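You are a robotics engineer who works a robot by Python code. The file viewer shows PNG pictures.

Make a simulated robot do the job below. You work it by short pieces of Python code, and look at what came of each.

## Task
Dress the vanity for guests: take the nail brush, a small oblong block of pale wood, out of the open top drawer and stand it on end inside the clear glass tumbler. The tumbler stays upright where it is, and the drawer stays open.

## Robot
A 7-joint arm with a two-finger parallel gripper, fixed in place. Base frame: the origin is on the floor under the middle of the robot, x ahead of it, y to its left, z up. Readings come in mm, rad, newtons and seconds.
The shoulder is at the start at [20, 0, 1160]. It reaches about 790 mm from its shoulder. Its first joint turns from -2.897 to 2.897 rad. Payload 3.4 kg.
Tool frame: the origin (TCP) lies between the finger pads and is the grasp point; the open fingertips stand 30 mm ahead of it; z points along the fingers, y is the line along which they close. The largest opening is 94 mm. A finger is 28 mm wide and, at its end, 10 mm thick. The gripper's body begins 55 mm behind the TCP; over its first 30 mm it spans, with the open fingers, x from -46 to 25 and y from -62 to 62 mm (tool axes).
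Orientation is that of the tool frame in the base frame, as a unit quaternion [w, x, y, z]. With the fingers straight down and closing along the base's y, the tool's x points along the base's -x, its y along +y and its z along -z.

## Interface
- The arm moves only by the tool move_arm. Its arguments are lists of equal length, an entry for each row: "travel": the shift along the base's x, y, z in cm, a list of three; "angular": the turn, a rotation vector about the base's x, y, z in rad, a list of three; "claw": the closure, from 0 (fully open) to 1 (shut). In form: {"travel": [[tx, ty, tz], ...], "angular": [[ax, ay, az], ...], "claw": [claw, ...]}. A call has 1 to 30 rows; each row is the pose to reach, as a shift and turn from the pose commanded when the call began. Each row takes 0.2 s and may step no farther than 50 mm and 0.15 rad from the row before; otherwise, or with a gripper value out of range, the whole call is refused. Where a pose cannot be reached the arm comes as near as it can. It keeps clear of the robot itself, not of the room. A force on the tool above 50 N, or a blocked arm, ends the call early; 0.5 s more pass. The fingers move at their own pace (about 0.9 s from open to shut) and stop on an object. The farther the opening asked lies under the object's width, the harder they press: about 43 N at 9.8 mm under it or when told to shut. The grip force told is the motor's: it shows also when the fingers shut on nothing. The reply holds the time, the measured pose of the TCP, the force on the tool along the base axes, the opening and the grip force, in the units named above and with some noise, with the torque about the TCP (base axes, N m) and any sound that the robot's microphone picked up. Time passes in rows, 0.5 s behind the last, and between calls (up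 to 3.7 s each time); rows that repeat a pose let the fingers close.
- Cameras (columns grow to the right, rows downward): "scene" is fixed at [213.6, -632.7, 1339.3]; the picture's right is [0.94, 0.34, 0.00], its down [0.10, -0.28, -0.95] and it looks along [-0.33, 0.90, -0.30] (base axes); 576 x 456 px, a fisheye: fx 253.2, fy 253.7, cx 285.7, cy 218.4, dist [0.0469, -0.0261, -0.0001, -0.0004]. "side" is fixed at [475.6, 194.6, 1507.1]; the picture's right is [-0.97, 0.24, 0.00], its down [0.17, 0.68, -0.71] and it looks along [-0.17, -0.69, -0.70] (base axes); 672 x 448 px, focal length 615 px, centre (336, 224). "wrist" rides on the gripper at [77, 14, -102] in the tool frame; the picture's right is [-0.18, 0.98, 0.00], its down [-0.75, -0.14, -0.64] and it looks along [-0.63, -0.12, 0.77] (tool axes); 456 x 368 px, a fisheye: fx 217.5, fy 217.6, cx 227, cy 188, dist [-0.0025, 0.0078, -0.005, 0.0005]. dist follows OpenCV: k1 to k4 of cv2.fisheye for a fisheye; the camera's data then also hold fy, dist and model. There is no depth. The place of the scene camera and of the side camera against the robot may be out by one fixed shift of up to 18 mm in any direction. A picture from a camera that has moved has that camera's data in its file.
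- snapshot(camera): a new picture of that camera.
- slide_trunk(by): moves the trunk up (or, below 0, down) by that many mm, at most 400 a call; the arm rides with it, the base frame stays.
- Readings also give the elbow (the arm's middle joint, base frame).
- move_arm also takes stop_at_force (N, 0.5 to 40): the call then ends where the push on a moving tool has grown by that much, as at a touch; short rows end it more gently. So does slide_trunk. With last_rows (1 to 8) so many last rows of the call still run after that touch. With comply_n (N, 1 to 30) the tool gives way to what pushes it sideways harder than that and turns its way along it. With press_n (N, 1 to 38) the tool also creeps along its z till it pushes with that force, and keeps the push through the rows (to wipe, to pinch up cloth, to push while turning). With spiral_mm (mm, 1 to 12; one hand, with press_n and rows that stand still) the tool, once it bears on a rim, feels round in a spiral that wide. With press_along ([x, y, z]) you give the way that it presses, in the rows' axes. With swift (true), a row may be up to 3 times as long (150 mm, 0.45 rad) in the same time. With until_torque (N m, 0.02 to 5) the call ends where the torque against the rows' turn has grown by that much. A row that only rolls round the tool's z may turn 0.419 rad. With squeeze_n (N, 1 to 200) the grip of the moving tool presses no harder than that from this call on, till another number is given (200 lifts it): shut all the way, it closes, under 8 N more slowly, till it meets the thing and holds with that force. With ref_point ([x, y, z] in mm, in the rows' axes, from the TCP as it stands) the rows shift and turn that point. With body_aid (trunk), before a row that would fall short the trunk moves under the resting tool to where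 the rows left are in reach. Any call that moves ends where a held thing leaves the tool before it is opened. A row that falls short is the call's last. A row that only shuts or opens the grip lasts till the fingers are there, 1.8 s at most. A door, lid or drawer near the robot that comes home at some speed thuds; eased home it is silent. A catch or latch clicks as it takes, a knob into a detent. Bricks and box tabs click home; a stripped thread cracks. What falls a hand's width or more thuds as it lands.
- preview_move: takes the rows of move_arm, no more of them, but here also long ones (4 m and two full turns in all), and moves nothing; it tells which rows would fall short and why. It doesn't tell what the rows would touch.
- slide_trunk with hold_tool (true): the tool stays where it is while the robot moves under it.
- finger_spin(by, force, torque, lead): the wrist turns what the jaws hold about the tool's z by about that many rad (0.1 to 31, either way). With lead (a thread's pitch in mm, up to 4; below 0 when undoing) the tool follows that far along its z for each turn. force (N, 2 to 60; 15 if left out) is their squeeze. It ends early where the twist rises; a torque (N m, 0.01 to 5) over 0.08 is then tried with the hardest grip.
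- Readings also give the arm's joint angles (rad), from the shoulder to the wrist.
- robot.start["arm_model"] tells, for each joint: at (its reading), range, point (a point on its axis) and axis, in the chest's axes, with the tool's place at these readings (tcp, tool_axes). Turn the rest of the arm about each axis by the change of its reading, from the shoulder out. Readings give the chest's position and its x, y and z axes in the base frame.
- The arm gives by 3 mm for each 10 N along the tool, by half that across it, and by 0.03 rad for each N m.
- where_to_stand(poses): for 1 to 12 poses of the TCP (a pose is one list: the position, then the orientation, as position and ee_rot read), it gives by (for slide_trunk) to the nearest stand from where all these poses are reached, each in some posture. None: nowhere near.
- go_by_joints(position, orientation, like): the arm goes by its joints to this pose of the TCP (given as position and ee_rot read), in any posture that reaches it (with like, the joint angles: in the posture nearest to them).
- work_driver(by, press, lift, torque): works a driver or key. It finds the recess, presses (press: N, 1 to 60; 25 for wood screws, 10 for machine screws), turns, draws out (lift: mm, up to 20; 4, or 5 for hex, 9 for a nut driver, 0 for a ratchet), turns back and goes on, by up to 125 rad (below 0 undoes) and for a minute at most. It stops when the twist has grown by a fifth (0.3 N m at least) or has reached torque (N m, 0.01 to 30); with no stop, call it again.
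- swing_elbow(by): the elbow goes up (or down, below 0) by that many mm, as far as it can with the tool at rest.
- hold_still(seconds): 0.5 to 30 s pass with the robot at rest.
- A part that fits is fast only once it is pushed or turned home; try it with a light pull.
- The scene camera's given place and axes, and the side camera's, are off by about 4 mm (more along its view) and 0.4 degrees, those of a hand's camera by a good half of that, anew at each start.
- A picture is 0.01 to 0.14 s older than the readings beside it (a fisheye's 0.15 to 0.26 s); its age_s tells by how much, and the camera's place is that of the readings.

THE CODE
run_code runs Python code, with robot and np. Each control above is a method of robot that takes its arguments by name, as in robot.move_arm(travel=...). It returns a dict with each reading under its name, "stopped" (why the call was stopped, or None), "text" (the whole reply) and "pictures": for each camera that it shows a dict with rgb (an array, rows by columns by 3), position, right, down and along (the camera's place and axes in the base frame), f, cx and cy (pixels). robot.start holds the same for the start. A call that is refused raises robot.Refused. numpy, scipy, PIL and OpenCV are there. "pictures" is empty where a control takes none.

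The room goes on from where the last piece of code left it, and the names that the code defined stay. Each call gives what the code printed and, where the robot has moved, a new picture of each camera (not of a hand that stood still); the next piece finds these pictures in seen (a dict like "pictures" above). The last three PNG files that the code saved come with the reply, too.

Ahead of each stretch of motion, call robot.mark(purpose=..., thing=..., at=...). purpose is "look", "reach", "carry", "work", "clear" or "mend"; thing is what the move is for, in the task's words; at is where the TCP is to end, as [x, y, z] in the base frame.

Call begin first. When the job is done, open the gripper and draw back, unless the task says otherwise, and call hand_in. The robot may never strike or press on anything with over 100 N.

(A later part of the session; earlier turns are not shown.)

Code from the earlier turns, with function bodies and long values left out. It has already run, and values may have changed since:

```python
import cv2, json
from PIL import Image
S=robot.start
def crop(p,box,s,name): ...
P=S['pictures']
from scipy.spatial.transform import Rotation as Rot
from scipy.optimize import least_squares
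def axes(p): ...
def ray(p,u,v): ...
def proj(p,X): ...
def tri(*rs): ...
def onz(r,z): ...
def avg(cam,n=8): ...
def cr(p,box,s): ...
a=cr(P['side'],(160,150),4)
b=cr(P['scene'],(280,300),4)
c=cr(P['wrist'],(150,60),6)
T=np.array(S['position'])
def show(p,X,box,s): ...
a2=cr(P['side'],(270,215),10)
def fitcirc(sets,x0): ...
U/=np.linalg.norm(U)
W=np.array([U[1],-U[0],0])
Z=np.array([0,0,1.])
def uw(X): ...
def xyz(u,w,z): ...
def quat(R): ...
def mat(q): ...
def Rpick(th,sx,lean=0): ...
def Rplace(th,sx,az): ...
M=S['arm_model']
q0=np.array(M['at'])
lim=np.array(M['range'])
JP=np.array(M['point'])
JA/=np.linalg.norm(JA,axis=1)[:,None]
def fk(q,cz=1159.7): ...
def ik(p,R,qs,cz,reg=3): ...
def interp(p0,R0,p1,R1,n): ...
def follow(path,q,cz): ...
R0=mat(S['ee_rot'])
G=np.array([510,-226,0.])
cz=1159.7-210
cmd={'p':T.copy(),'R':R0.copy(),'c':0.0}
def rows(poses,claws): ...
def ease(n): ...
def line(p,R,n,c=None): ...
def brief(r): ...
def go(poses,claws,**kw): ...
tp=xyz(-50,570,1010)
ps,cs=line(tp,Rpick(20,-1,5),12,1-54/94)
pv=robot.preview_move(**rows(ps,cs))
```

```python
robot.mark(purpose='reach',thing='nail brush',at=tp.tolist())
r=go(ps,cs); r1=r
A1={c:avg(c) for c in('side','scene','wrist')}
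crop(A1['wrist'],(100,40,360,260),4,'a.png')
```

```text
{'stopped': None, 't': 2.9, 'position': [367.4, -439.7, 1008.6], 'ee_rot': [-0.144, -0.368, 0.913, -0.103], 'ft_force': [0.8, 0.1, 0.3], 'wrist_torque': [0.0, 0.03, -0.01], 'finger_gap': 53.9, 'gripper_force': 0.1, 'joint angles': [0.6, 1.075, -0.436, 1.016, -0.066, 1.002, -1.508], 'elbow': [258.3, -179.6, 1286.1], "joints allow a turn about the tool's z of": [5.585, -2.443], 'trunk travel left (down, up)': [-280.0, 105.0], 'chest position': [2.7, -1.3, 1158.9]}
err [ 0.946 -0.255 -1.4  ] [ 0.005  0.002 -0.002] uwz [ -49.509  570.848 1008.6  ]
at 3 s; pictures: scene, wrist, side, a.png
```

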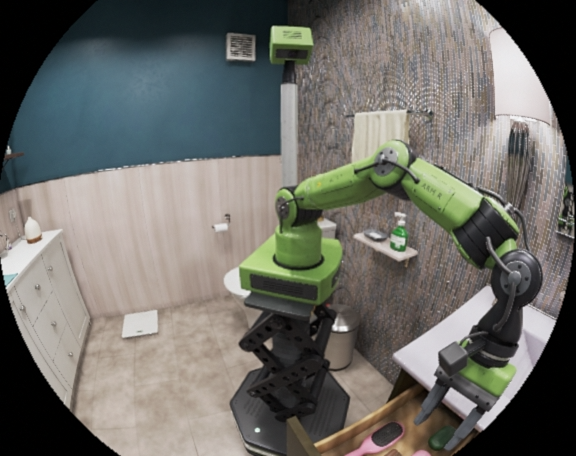

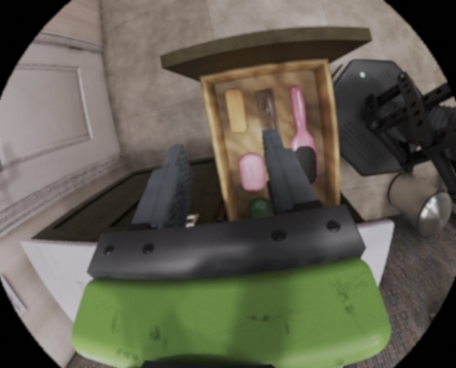

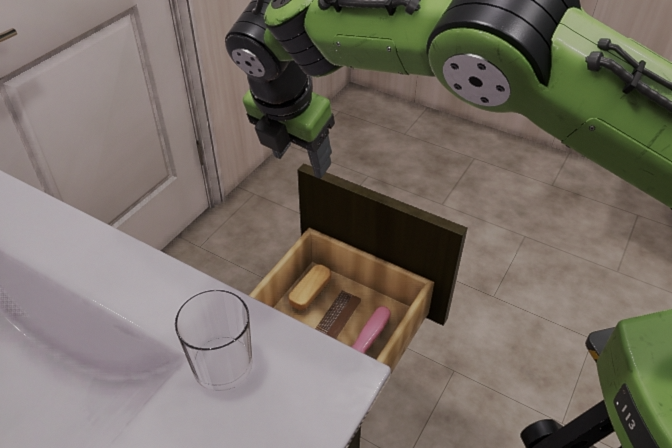

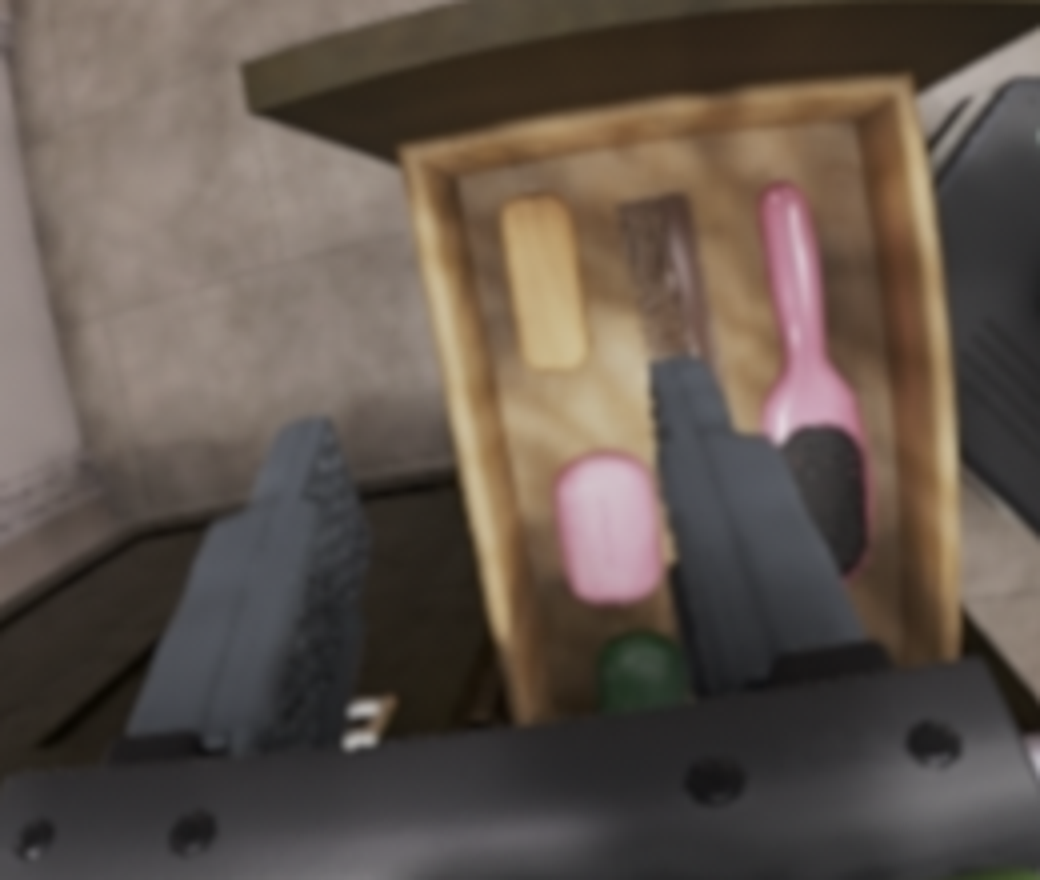

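```python
d=cr(A1['wrist'],(100,40),4); dw=cr(A1['wrist'],(0,0),1)
def t2(n,*rs): X,e=tri(*rs); print(n,X.round(1),'uwz',uw(X).round(1),e); return X
t2('brush',a(600,538),d(544,282));t2('brush3',a(600,538),d(544,282),c(380,585))
t2('outer far',a2(395,125),d(400,147));t2('inner far',a2(408,170),d(418,162));t2('floor far',a2(425,470),d(456,178))
t2('outer near',a(1094,528),d(912,73));t2('inner near',a(1066,535),d(895,93))
t2('panel inner far',a(552,80),d(250,110));t2('panel outer far',a(576,55),d(243,67))
t2('pink end',a(897,632),d(781,188),c(478,322))
t2('comb',a2(722,755),d(618,205));t2('comb2',a2(912,838),d(688,193))
t2('counter',a(922,872),b(452,217),dw(394,221))
print(uw(onz(dw(22,240),875)),uw(onz(dw(95,242),875)),uw(onz(dw(365,224),875)))
```

```text
brush [ 354.6 -485.4  675.9] uwz [-90.8 594.2 675.9] [1.3, 1.3]
brush3 [ 354.2 -486.1  673.9] uwz [-91.6 594.5 673.9] [1.2, 1.8, 0.8]
outer far [ 335.1 -573.7  726.3] uwz [-167.   643.1  726.3] [1.7, 1.7]
inner far [ 335.9 -561.9  726.8] uwz [-158.   635.3  726.8] [2.3, 2.3]
floor far [ 335.1 -561.1  647.3] uwz [-158.   634.1  647.3] [2.1, 2.1]
outer near [ 160.8 -405.1  718.5] uwz [-171.6  400.7  718.5] [1.4, 1.4]
inner near [ 173.6 -405.5  716.9] uwz [-162.8  410.   716.9] [2.2, 2.2]
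panel inner far [ 346.9 -589.   850. ] uwz [-169.3  662.2  850. ] [1.2, 1.2]
panel outer far [ 334.8 -598.4  853.6] uwz [-184.5  660.4  853.6] [1.4, 1.4]
pink end [ 238.1 -417.3  657. ] uwz [-125.4  463.8  657. ] [0.8, 1.5, 0.9]
comb [ 298.1 -479.8  648.9] uwz [-126.9  550.4  648.9] [1.5, 1.5]
comb2 [ 270.1 -453.7  648.4] uwz [-128.4  512.1  648.4] [1.5, 1.5]
counter [ 315.6 -177.4  870.1] uwz [ 98.7 348.3 870.1] [0.7, 9.1, 9.0]
[  93.584 1249.747  875.   ] [ 82.611 875.555 875.   ] [ 82.033 413.111 875.   ]
at 3 s; pictures: none, as the robot has not moved
```

```python
robot.mark(purpose='reach',thing='nail brush',at=(cmd['p']-220*Z).tolist())
r=robot.slide_trunk(by=-220); brief(r); r2=r
cmd['p']=cmd['p']-220*Z
print(np.array(r['position'])-cmd['p'])
A2={c:avg(c) for c in('side','scene','wrist')}
crop(A2['wrist'],(130,0,330,200),5,'a.png')
crop(A2['side'],(220,120,420,330),5,'b.png')
```

```text
{'stopped': None, 't': 6.3, 'position': [367.6, -438.6, 790.6], 'ee_rot': [-0.144, -0.37, 0.912, -0.103], 'ft_force': [0.0, 0.3, -0.6], 'wrist_torque': [0.0, -0.01, 0.01], 'finger_gap': 53.9, 'gripper_force': 0.2, 'joint angles': [0.6, 1.077, -0.438, 1.011, -0.07, 1.004, -1.511], 'elbow': [257.6, -179.6, 1066.1], 'trunk travel left (down, up)': [-60.0, 325.0], 'chest position': [1.3, 0.1, 940.3]}
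[1.146 0.845 0.6  ]
at 6 s; pictures: scene, wrist, side, a.png, b.png
```

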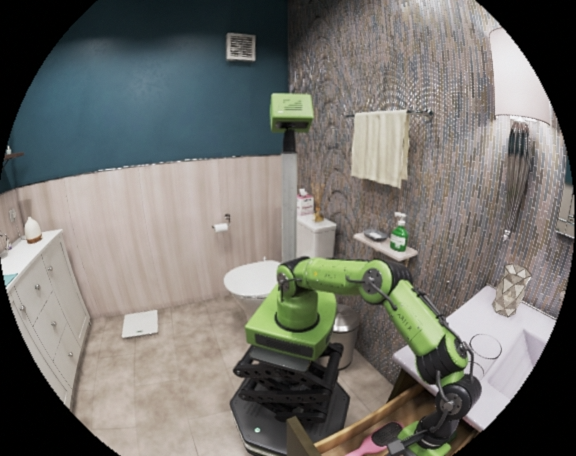

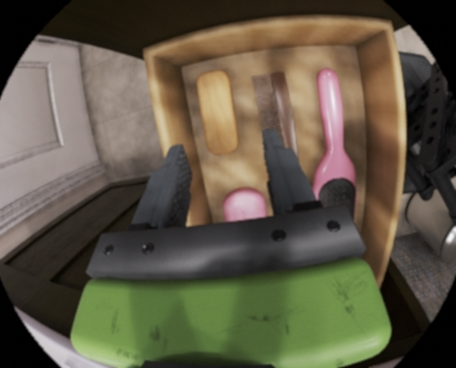

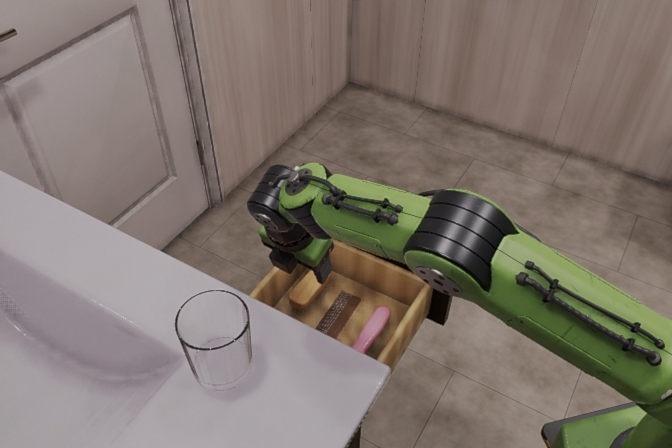

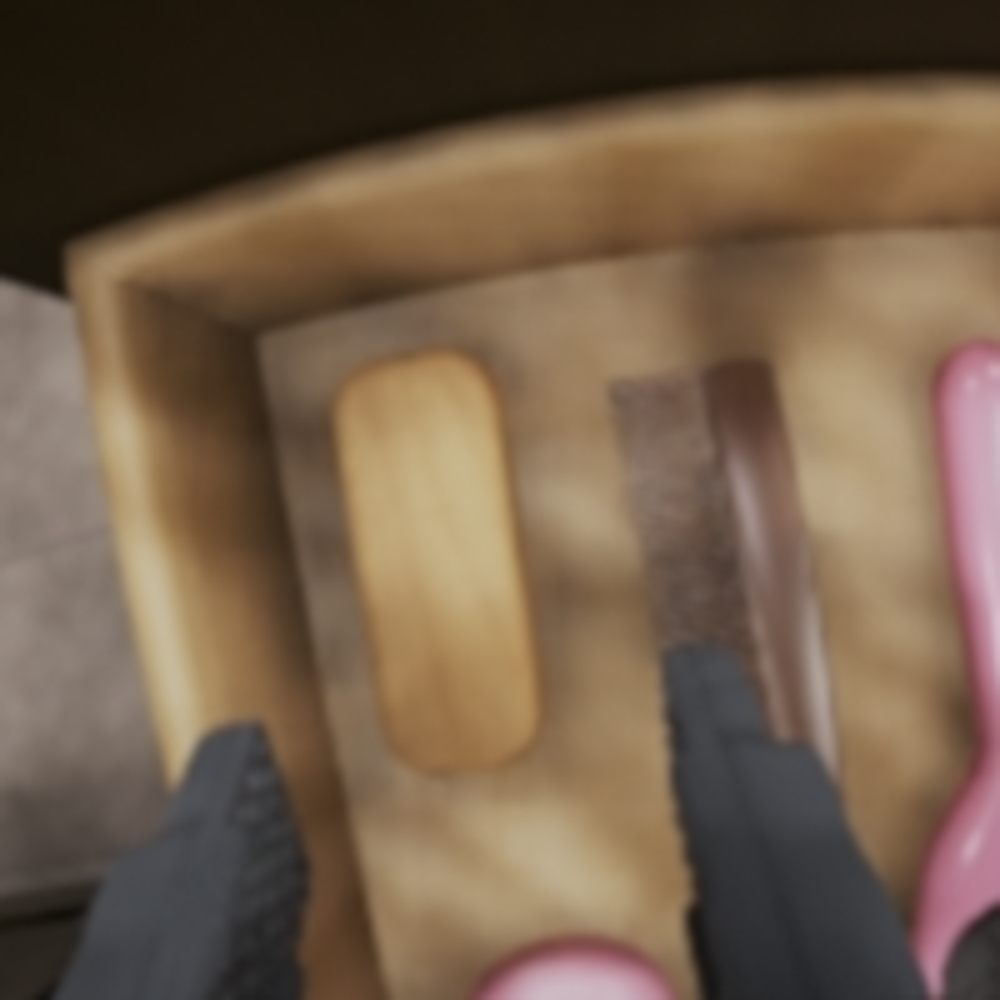

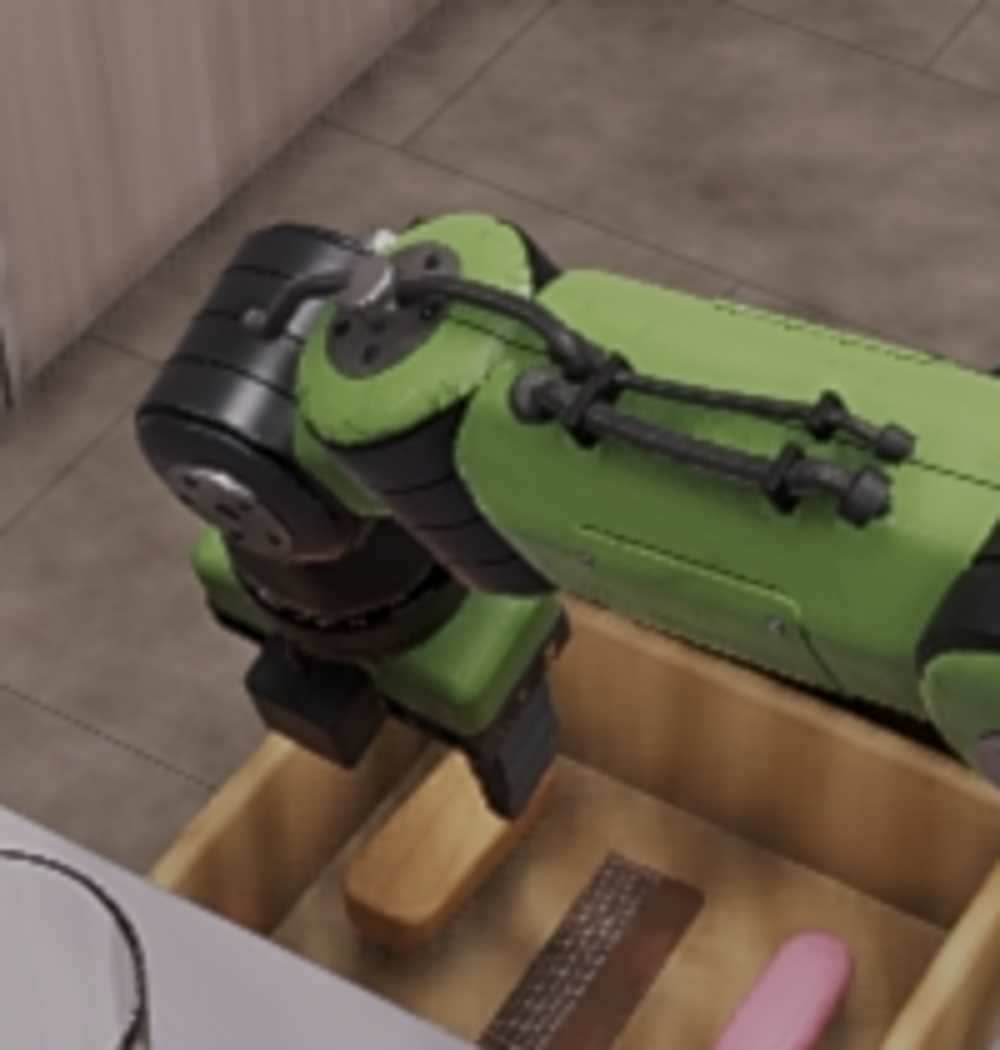

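```python
e_=cr(A2['wrist'],(130,0),5)
t2('brush',a(600,538),d(544,282),c(380,585),e_(438,555))
t2('outer far',a2(395,125),d(400,147),e_(63,243));t2('outer far w',d(400,147),e_(63,243));t2('inner far',a2(408,170),d(418,162),e_(117,277));t2('floor far',a2(425,470),d(456,178),e_(256,335));t2('floor w',d(456,178),e_(256,335))
t2('comb',a2(722,755),d(618,205),e_(609,381))
for z in (668,674):
  print(z)
  for n,p in dict(L1=(336,420),L2=(356,570),L3=(380,725),R1=(498,400),R2=(522,560),R3=(540,705),far=(410,354),near=(465,770)).items(): print(n,uw(onz(e_(*p),z)).round(1))
print('wall top inner',[uw(onz(e_(*p),722)).round(1) for p in[(117,277),(150,500),(195,720)]])
print('wall floor',[uw(onz(e_(*p),644)).round(1) for p in[(256,335),(315,650),(385,990)]])
def tool2base(r,X): return np.array(r['position'])+np.atleast_2d(X)@mat(r['ee_rot']).T
g=53.9/2
print(show(A2['wrist'],tool2base(r2,[[13,-g,30],[13,g,30],[-13,-g,30],[13,-g-10,30],[13,g+10,30]]),(130,0),5))
print('side tips',show(A2['side'],tool2base(r2,[[-13,g,30],[-13,g+10,30],[13,g+10,30]]),(220,120),5))
# wood thickness from side view
X=onz(a2(310,893),672);print(uw(X)); 
for h in (12,14,16,18): print(h,show(P['side'],X-h*Z,(270,215),10))
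```

```text
brush [ 353.9 -485.1  674.5] uwz [-91.1 593.6 674.5] [1.0, 2.2, 1.3, 2.2]
outer far [ 335.  -573.4  725.1] uwz [-166.8  642.8  725.1] [1.7, 2.1, 1.8]
outer far w [ 336.1 -577.8  715.3] uwz [-169.   646.7  715.3] [0.8, 0.8]
inner far [ 335.8 -560.4  725.5] uwz [-157.   634.2  725.5] [2.5, 3.4, 3.6]
floor far [ 335.1 -559.7  647.8] uwz [-157.   633.2  647.8] [2.0, 2.7, 1.8]
floor w [ 336.9 -566.8  626.1] uwz [-160.8  639.4  626.1] [0.8, 0.8]
comb [ 298.3 -478.7  650. ] uwz [-126.   549.8  650. ] [1.6, 1.8, 1.1]
668
L1 [-125.4  610.2  668. ]
L2 [-90.2 612.1 668. ]
L3 [-53.7 613.5 668. ]
R1 [-122.2  573.6  668. ]
R2 [-85.7 574.5 668. ]
R3 [-52.7 576.  668. ]
far [-136.7  590.9  668. ]
near [-40.2 595.6 668. ]
674
L1 [-124.4  608.7  674. ]
L2 [-90.1 610.5 674. ]
L3 [-54.5 611.8 674. ]
R1 [-121.3  572.9  674. ]
R2 [-85.7 573.8 674. ]
R3 [-53.5 575.2 674. ]
far [-135.5  589.8  674. ]
near [-41.4 594.4 674. ]
wall top inner [array([-155.6,  632.6,  722. ]), array([-110.7,  633.8,  722. ]), array([-67.9, 634. , 722. ])]
wall floor [array([-156.6,  633. ,  644. ]), array([-72.6, 633.2, 644. ]), array([ 21.6, 633.7, 644. ])]
[[280.888 712.867]
 [671.997 647.103]
 [330.201 862.387]
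 [214.004 726.494]
 [745.342 637.39 ]]
side tips [[490.44  813.511]
 [517.238 827.714]
 [559.287 759.848]]
[-49.427 584.317 672.   ]
12 [[312.823 936.355]]
14 [[313.292 943.49 ]]
16 [[313.759 950.605]]
18 [[314.226 957.701]]
at 6 s; pictures: none, as the robot has not moved
```

```python
Rg=Rot.from_rotvec(-Z*np.radians(1.7)).as_matrix()@Rpick(20,-1,4)
tip=xyz(-54.5,592,657); pg=tip-30*Rg[:,2]; print(pg,uw(pg))
pv=robot.preview_move(**rows([(pg+30*Z,Rg),(pg,Rg)],[.5,.5])); print(pv['text'])
pa=pg+32*Z
ps,cs=line(pa,Rg,8,1-48/94)
p0=cmd['p'].copy(); s=ease(8)
ps=[(np.r_[(p0+(pa-p0)*(1-(1-k)**2))[:2],p[2]],R) for (p,R),k in zip(ps,s)]
if 'every row' in pv['text']:
    robot.mark(purpose='reach',thing='nail brush',at=pg.tolist())
    r=go(ps,cs); r3=r
    A3={c:avg(c) for c in('side','scene','wrist')}
    crop(A3['wrist'],(130,0,330,220),5,'a.png')
    crop(A3['scene'],(370,300,540,456),6,'b.png')
    print([uw(p).round() for p in fk(np.array(r['joint angles']),940)[2]])
```

```text
[ 384.918 -449.767  685.122] [-44.186 590.339 685.122]
every row is in reach
{'stopped': None, 't': 9.1, 'position': [386.5, -448.1, 717.7], 'ee_rot': [-0.148, -0.358, 0.917, -0.096], 'ft_force': [-0.3, 0.2, -0.8], 'wrist_torque': [0.02, 0.01, -0.02], 'finger_gap': 47.8, 'gripper_force': 0.0, 'joint angles': [0.644, 1.307, -0.391, 0.761, -0.047, 1.047, -1.445], 'elbow': [266.2, -201.2, 991.8], "joints allow a turn about the tool's z of": [5.061, -2.094], 'trunk travel left (down, up)': [-60.0, 325.0], 'chest position': [1.3, -0.0, 940.3]}
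err [1.582 1.667 0.578] [ 0.001 -0.001  0.004] uwz [-41.888 590.272 717.7  ]
[array([ 14.,  14., 786.]), array([ 14.,  14., 941.]), array([ 28., 106., 966.]), array([ 47., 331., 994.]), array([ 34., 513., 944.]), array([ 27., 577., 912.]), array([  3., 581., 846.])]
at 9 s; pictures: scene, wrist, side, a.png, b.png
```

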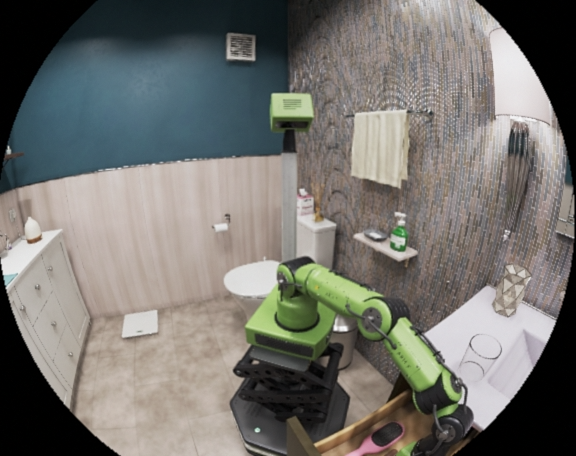

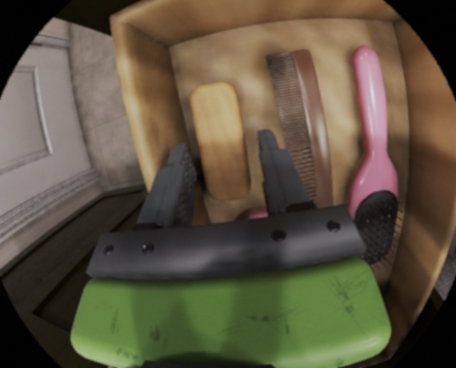

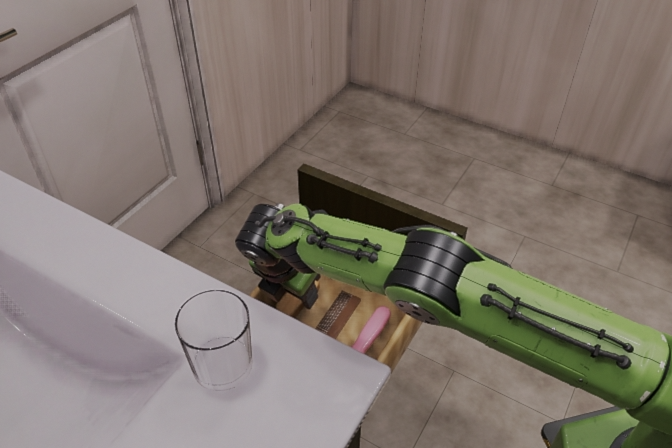

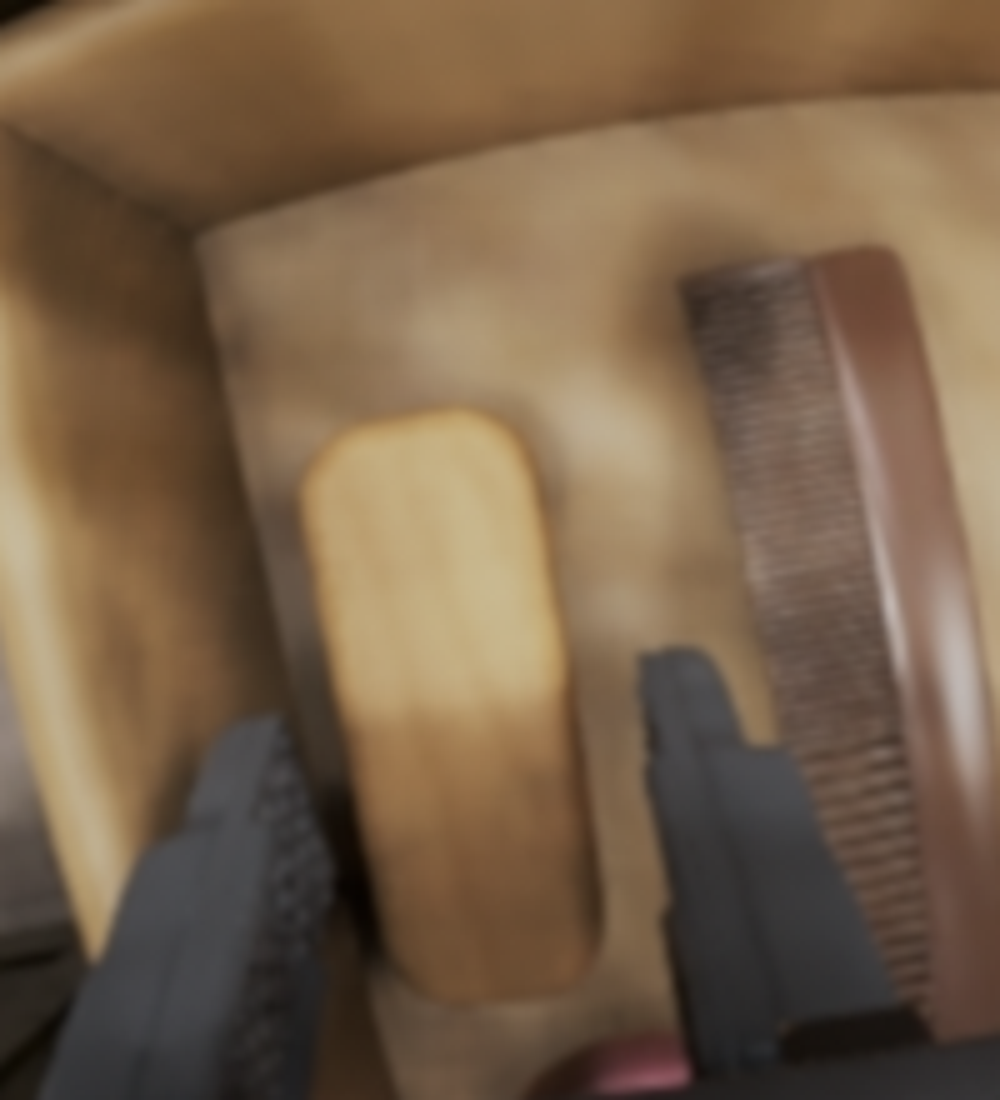

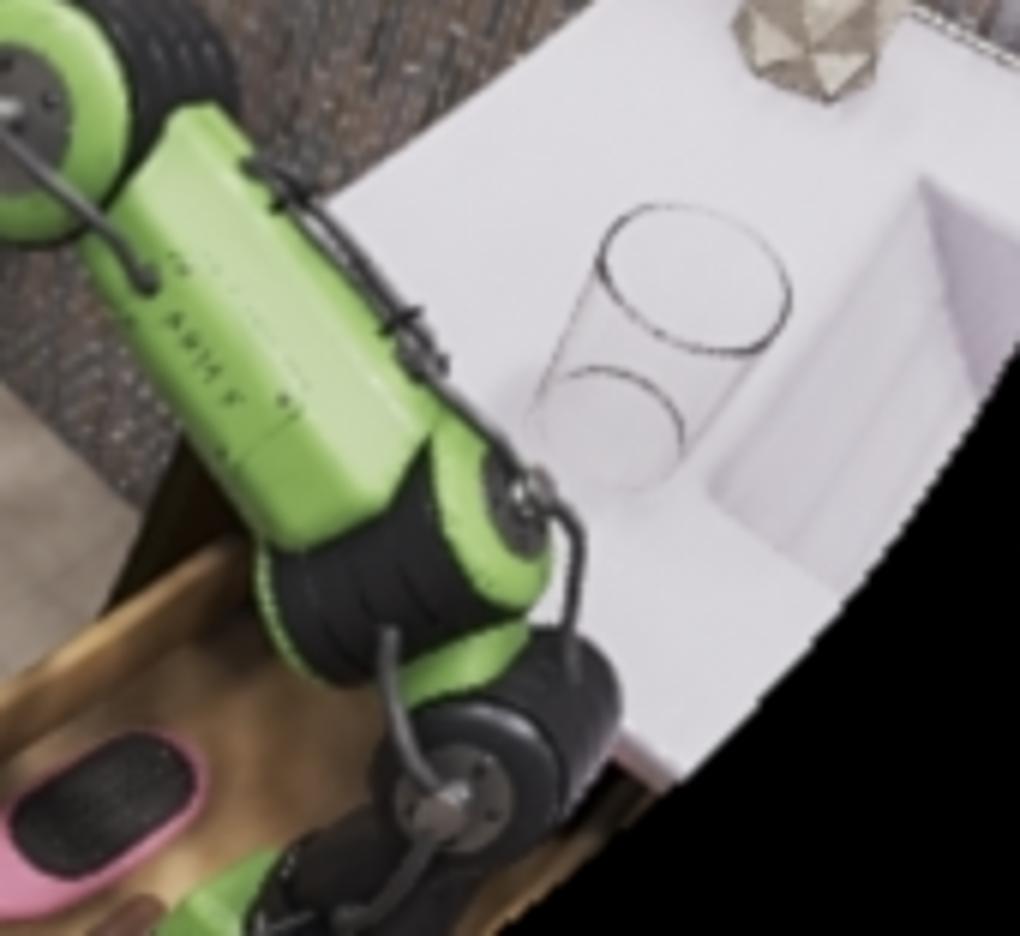

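```python
f_=cr(A3['wrist'],(130,0),5)
for z in (666,670,674,678):
  print(z)
  print(' A3',[uw(onz(f_(*p),z))[:2].round(1).tolist() for p in [(303,510),(340,720),(380,925),(541,490),(572,700),(602,910),(412,415),(505,1002)]])
  print(' A2',[uw(onz(e_(*p),z))[:2].round(1).tolist() for p in [(336,420),(356,570),(380,725),(498,400),(522,560),(540,705),(410,354),(465,770)]])
t2('comb',e_(609,381),f_(679,283),a2(722,755));t2('comb w',e_(609,381),f_(679,283));t2('floor',e_(256,335),f_(193,237))
t2('outer',e_(63,243),cr(A3['wrist'],(0,0),1)(110,16))
g=47.8/2
print(show(A3['wrist'],tool2base(r3,[[12,-g,30],[12,g,30],[-12,-g,30]]),(130,0),5),'obs (281,713),(640,655),(335,870)')
print([uw(x) for x in tool2base(r3,[[12,-g,30],[12,g,30],[-12,-g,30],[-25,-50,-55]])])
print('wall inner top',[uw(onz(f_(*p),724)).round(1) for p in[(45,500),(135,830)]])
```

```text
666
 A3 [[-96.0, 616.5], [-60.6, 618.2], [-24.4, 619.7], [-90.7, 578.4], [-56.8, 580.0], [-21.2, 581.3], [-106.9, 595.8], [-7.0, 600.9]]
 A2 [[-125.7, 610.8], [-90.2, 612.6], [-53.5, 614.0], [-122.5, 573.8], [-85.7, 574.8], [-52.4, 576.2], [-137.2, 591.3], [-39.9, 596.0]]
670
 A3 [[-95.6, 615.3], [-61.0, 617.0], [-25.6, 618.4], [-90.4, 578.1], [-57.3, 579.7], [-22.5, 581.0], [-106.3, 595.1], [-8.6, 600.0]]
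 A2 [[-125.0, 609.7], [-90.2, 611.5], [-54.0, 612.9], [-121.9, 573.4], [-85.7, 574.3], [-52.9, 575.7], [-136.3, 590.6], [-40.6, 595.2]]
674
 A3 [[-95.2, 614.1], [-61.4, 615.7], [-26.9, 617.2], [-90.1, 577.8], [-57.8, 579.3], [-23.8, 580.6], [-105.6, 594.4], [-10.3, 599.2]]
 A2 [[-124.4, 608.7], [-90.1, 610.5], [-54.5, 611.8], [-121.3, 572.9], [-85.7, 573.8], [-53.5, 575.2], [-135.5, 589.8], [-41.4, 594.4]]
678
 A3 [[-94.8, 613.0], [-61.9, 614.5], [-28.1, 615.9], [-89.9, 577.5], [-58.3, 579.0], [-25.2, 580.2], [-105.0, 593.7], [-12.0, 598.4]]
 A2 [[-123.7, 607.6], [-90.0, 609.4], [-55.1, 610.7], [-120.7, 572.5], [-85.7, 573.4], [-54.0, 574.8], [-134.6, 589.1], [-42.1, 593.6]]
comb [ 298.6 -477.1  651.6] uwz [-124.6  548.9  651.6] [0.4, 1.5, 1.5]
comb w [ 297.8 -478.1  641.6] uwz [-126.   549.   641.6] [0.5, 0.5]
floor [ 335.2 -559.1  644.6] uwz [-156.5  632.8  644.6] [0.0, 0.0]
outer [ 334.8 -574.7  719.8] uwz [-167.8  643.6  719.8] [0.2, 0.2]
[[299.257 726.123]
 [643.321 668.322]
 [343.451 863.538]] obs (281,713),(640,655),(335,870)
[array([-64.05 , 615.239, 695.323]), array([-62.818, 567.573, 691.973]), array([-41.51 , 616.395, 687.161]), array([ -0.858, 638.198, 764.279])]
wall inner top [array([-100.2,  629.8,  724. ]), array([-59.2, 628.8, 724. ])]
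at 9 s; pictures: none, as the robot has not moved
```

```python
B3=avg('wrist',4)
print('change',np.abs(B3['rgb']-A3['wrist']['rgb'])[60:220,180:270].mean())
for rr,AA,px in((r1,A1,(247,62)),(r2,A2,(220+228/5,120+510/5))):
    pp,RR,pts=fk(np.array(rr['joint angles']),rr['chest position'][2]); j6=pts[5]+np.array(rr['position'])-pp
    ax=np.cross(pts[5]-pts[4],RR[:,2]); ax/=np.linalg.norm(ax); ax*=np.sign(ax@U)
    X,e=tri((j6,ax),ray(AA['side'],*px)); print('cap dist',(X-j6)@ax,e,uw(ax))
def ortho(p,z,name=None,ur=(-180,120),wr=(660,400),s=3):
    us=np.arange(ur[0],ur[1],1/s); ws=np.arange(wr[0],wr[1],-1/s)
    WW,UU=np.meshgrid(ws,us); X=UU.reshape(-1,1)*U+WW.reshape(-1,1)*W+z*Z
    m=proj(p,X).reshape(len(us),len(ws),2).astype(np.float32)
    return cv2.remap(np.asarray(p['rgb']).astype(np.uint8),m[...,0],m[...,1],cv2.INTER_CUBIC)
Image.fromarray(np.hstack([ortho(p,668,s=2) for p in(A1['wrist'],A2['wrist'],B3)])).save('a.png')
crop(A3['side'],(200,180,400,350),5,'b.png')
```

```text
change 1.4299508101851852
cap dist 33.30411283249966 [1.4, 1.4] [ 0.939 -0.031 -0.343]
cap dist 35.15918920183394 [0.4, 0.4] [ 0.939 -0.034 -0.343]
at 9 s; pictures: a.png, b.png
```

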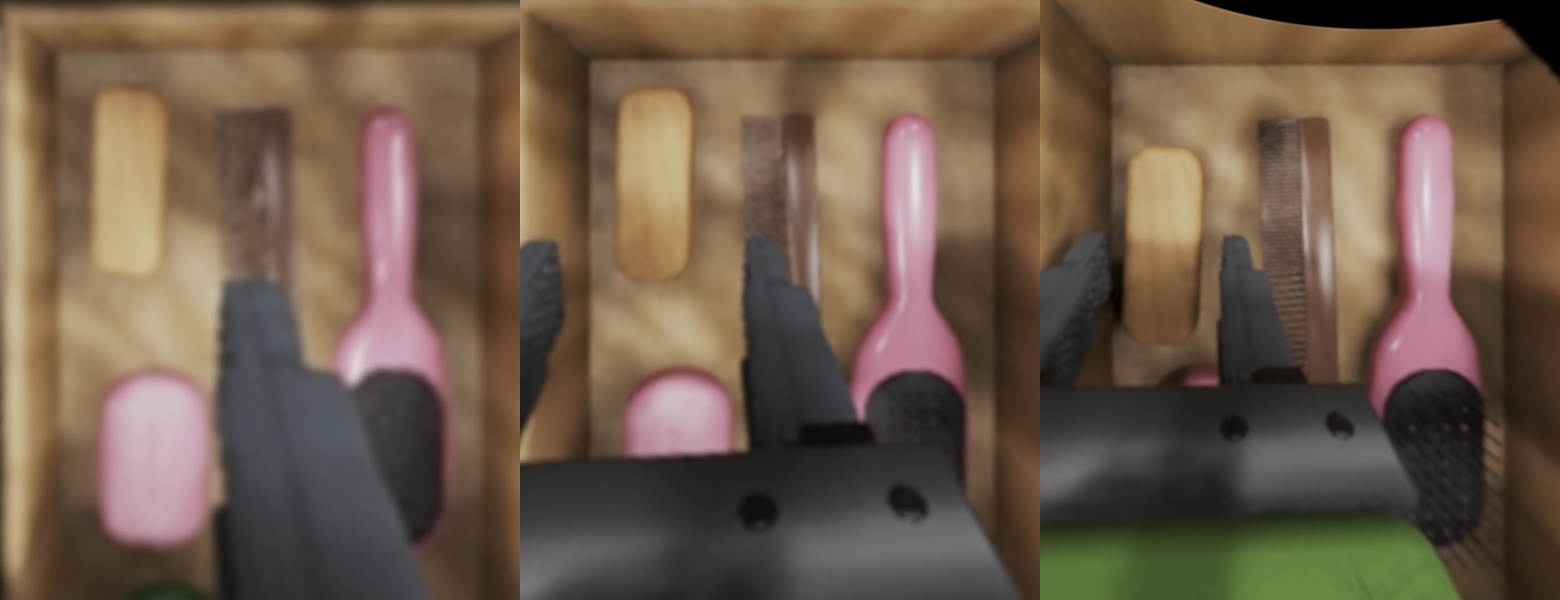

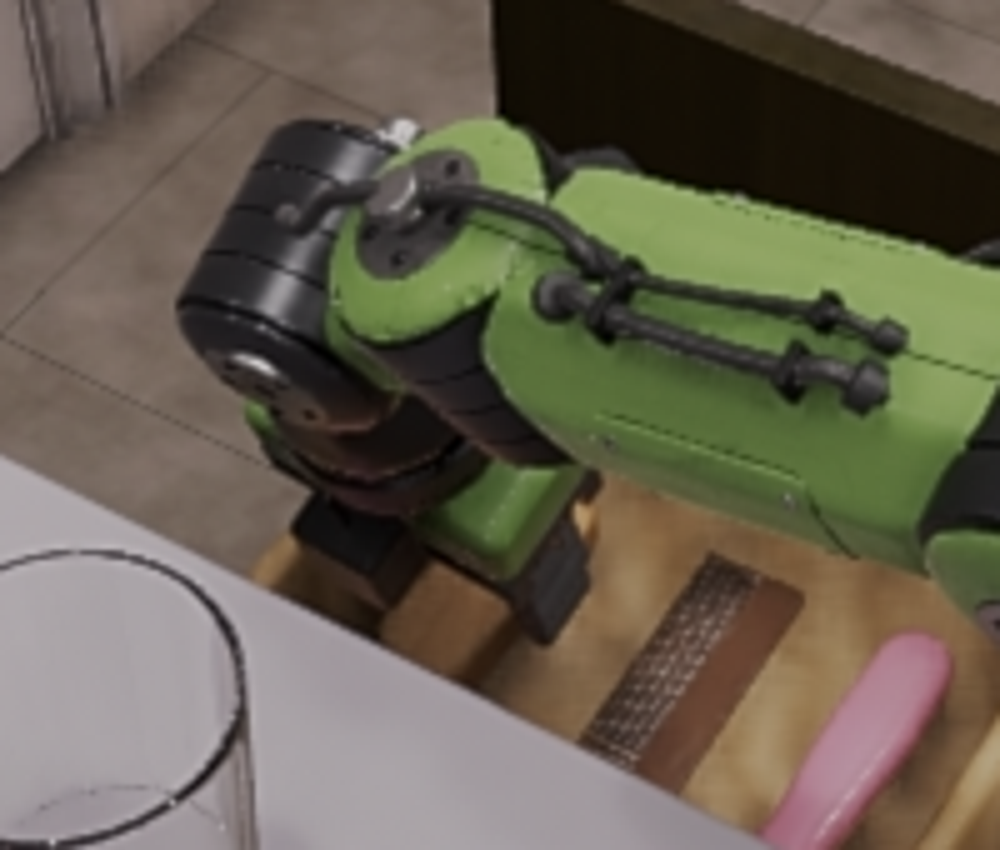

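```python
Rt=mat(r3['ee_rot']);pt=np.array(r3['position'])
def intool(rr,r):
    R=mat(rr['ee_rot']);o,d_=r; return R.T@(o-np.array(rr['position'])),R.T@d_
def onx(r,x): o,d_=r; return (o+d_*(x-o[0])/d_[0]).round(1)
for p,x in[((640,655),12),((712,652),12),((745,748),12),((797,754),14),((893,1005),14),((652,765),14),((281,713),12),((222,733),12),((150,845),14),((40,1095),14)]: print(p,onx(intool(r3,f_(*p)),x))
GAP=43
def gp(u,wfar,z,lean,th=17):
    R=Rpick(th,-1,lean); tipc=xyz(u,wfar-GAP/2*np.cos(np.radians(lean)),z); return tipc-30*R[:,2],R
off=np.array(r3['position'])-cmd['p']; off=np.array([1.4,1.3,0.6])
P1=gp(-21,618.7,680,8);P2=gp(-21,618.3,667,7);P3=gp(-21,616.3,657,4)
print(robot.preview_move(**rows([(p-off,R) for p,R in(P1,P2,P3)],[.5]*3))['text'])
```

```text
(640, 655) [12.  24.  34.3]
(712, 652) [12.  33.7 32.1]
(745, 748) [12.  33.   5.7]
(797, 754) [14.  37.8 -0.3]
(893, 1005) [ 14.   36.9 -40.5]
(652, 765) [14.  21.7  1.6]
(281, 713) [ 12.  -27.5  35.3]
(222, 733) [ 12.  -36.1  32.7]
(150, 845) [ 14.  -38.3   2.3]
(40, 1095) [ 14.  -39.6 -38.1]
every row is in reach
at 9 s; pictures: scene, wrist, side
```

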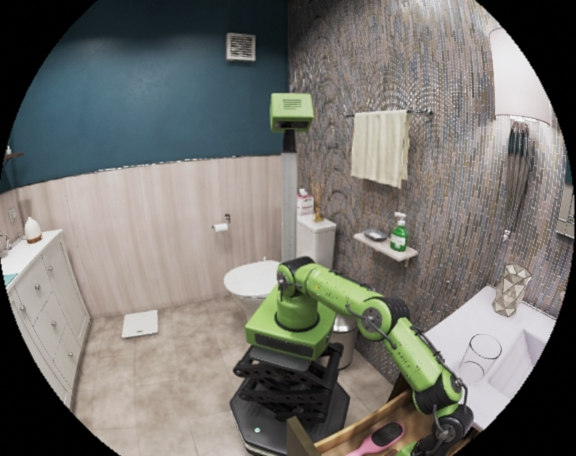

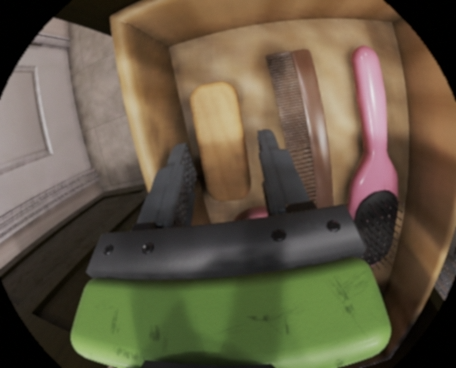

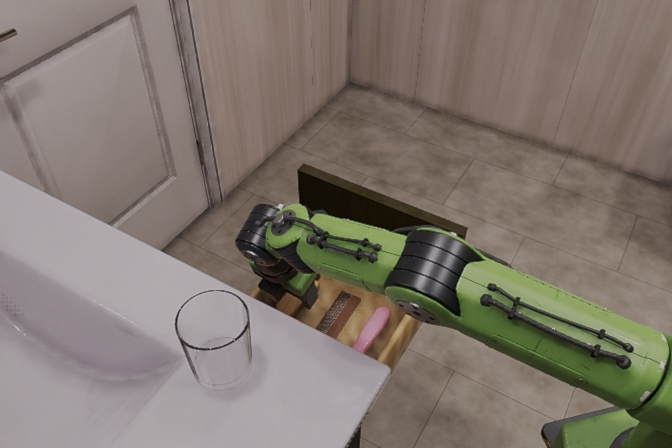

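```python
P1=gp(-20.5,618.7,681,7);P2=gp(-20.5,618.4,667,6);P3=gp(-20.5,617,657,4)
robot.mark(purpose='reach',thing='nail brush',at=P3[0].tolist())
ps,cs=line(P1[0]-off,P1[1],5,1-GAP/94)
r=go(ps,cs); r4=r
A4={'wrist':avg('wrist')}
im=ortho(A4['wrist'],672,ur=(-130,20),wr=(650,550),s=6); Image.fromarray(im).save('b.png')
crop(A4['wrist'],(130,0,330,220),5,'a.png')
g=r['finger_gap']/2
print([uw(x).round(1) for x in tool2base(r,[[12,-g,30],[-12,-g,30],[12,g,30],[-12,g,30]])])
print([uw(p).round() for p in fk(np.array(r['joint angles']),940)[2]])
```

```text
{'stopped': None, 't': 10.5, 'position': [409.8, -430.2, 708.8], 'ee_rot': [-0.115, -0.369, 0.916, -0.11], 'ft_force': [-0.2, -0.1, 0.4], 'wrist_torque': [0.0, 0.0, 0.0], 'finger_gap': 43.0, 'gripper_force': 0.1, 'joint angles': [0.607, 1.276, -0.356, 0.852, -0.056, 0.937, -1.417], 'elbow': [272.8, -191.3, 1005.1], "joints allow a turn about the tool's z of": [5.236, -2.269], 'trunk travel left (down, up)': [-60.0, 325.0], 'chest position': [1.4, 0.1, 940.3]}
err [ 0.781  0.481 -0.075] [0.003 0.005 0.001] uwz [-12.745 594.008 708.8  ]
[array([-33. , 618.3, 686.3]), array([-10.1, 619.1, 679.3]), array([-33. , 575.6, 681.3]), array([-10.1, 576.4, 674.3])]
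[array([ 14.,  14., 786.]), array([ 14.,  14., 941.]), array([ 31., 105., 969.]), array([  60.,  328., 1004.]), array([ 51., 506., 942.]), array([ 47., 568., 906.]), array([ 26., 576., 840.])]
at 10 s; pictures: scene, wrist, side, b.png, a.png
```

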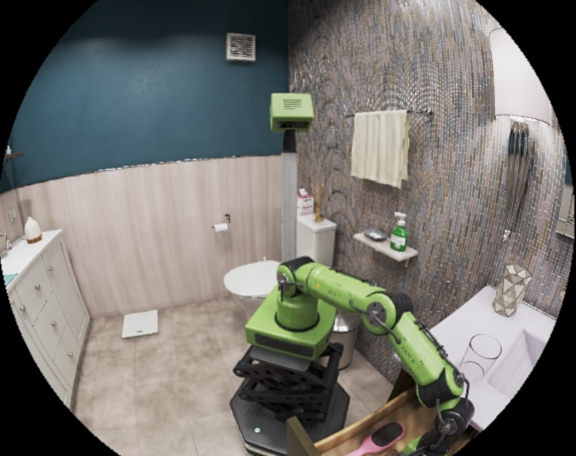

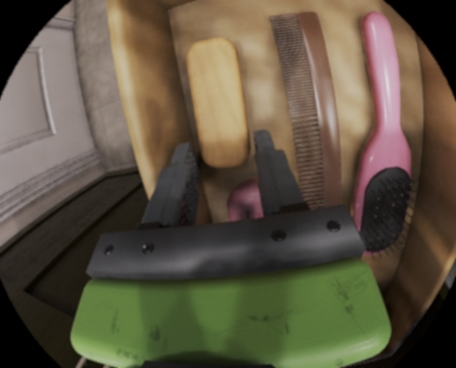

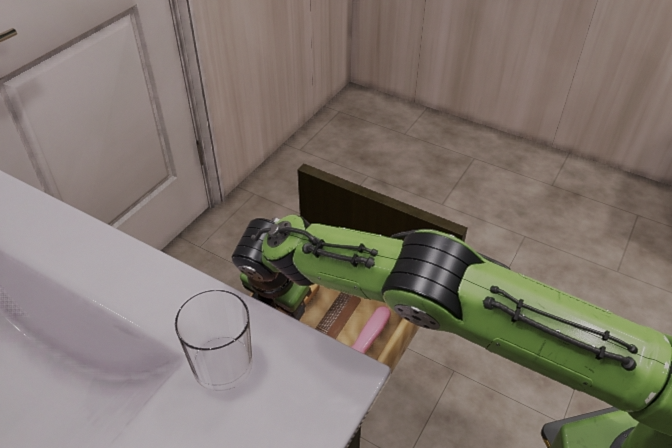

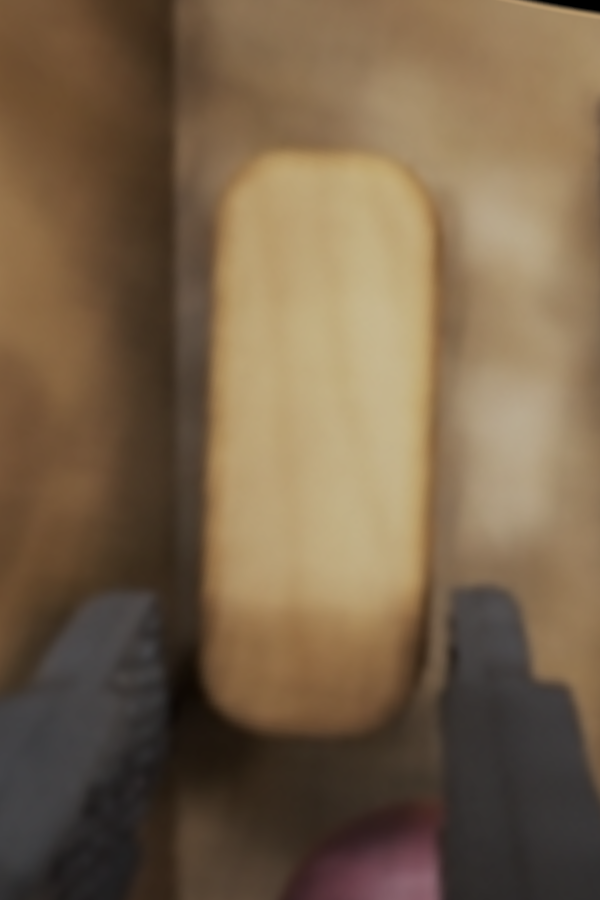

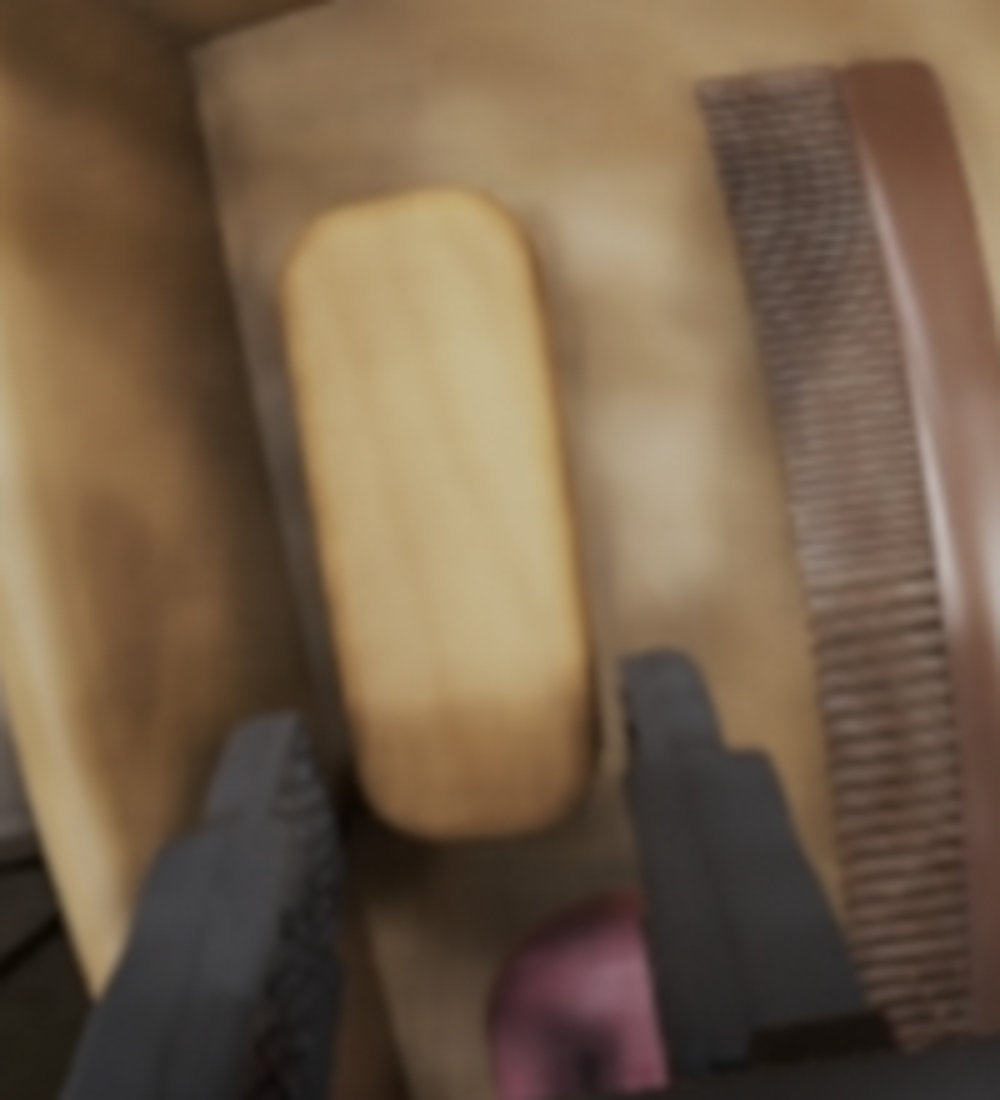

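```python
off=np.array([0.8,0.6,0.1])
W_=[gp(-20.5,618.5,676,6.7),gp(-20,618.2,670,6),gp(-20,617.6,665,5.2),gp(-20,617,660.5,4.4),gp(-20,616.6,657,4)]
robot.mark(purpose='reach',thing='nail brush',at=W_[-1][0].tolist())
r=go([(p-off,R) for p,R in W_],[cmd['c']]*5,stop_at_force=6); r5=r
if not r['stopped']:
    pre=r['pictures'].get('wrist')
    if pre is not None: crop(pre,(130,0,330,220),4,'b.png')
    r=go([(cmd['p'],cmd['R'])],[1.0],squeeze_n=30); r6=r
A5={'wrist':avg('wrist')}
crop(A5['wrist'],(130,0,330,220),4,'a.png')
```

```text
{'stopped': None, 't': 12.0, 'position': [409.0, -428.9, 686.3], 'ee_rot': [-0.124, -0.371, 0.916, -0.089], 'ft_force': [-0.1, -0.6, -0.6], 'wrist_torque': [-0.03, -0.01, -0.02], 'finger_gap': 43.0, 'gripper_force': 0.1, 'joint angles': [0.632, 1.37, -0.34, 0.716, -0.059, 1.021, -1.414], 'elbow': [271.0, -196.5, 972.8], "joints allow a turn about the tool's z of": [5.061, -2.094], 'trunk travel left (down, up)': [-60.0, 325.0], 'chest position': [1.4, 0.1, 940.3]}
err [-0.471  0.223  0.781] [-0.002  0.    -0.002] uwz [-12.395 592.522 686.3  ]
{'stopped': None, 't': 13.3, 'position': [408.8, -428.6, 686.8], 'ee_rot': [-0.124, -0.372, 0.915, -0.089], 'ft_force': [0.9, 1.3, 1.4], 'mean force': [-0.11, -0.01, 0.8], 'wrist_torque': [-0.05, -0.06, 0.0], 'finger_gap': 35.6, 'gripper_force': 25.3, 'joint angles': [0.63, 1.37, -0.342, 0.714, -0.059, 1.025, -1.414], 'elbow': [271.0, -196.5, 972.8], "joints allow a turn about the tool's z of": [5.061, -2.094], 'trunk travel left (down, up)': [-60.0, 325.0], 'chest position': [1.4, 0.1, 940.3]}
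err [-0.671  0.523  1.281] [-0.002  0.001  0.   ] uwz [-12.326 592.168 686.8  ]
at 13 s; pictures: scene, wrist, side, a.png
```

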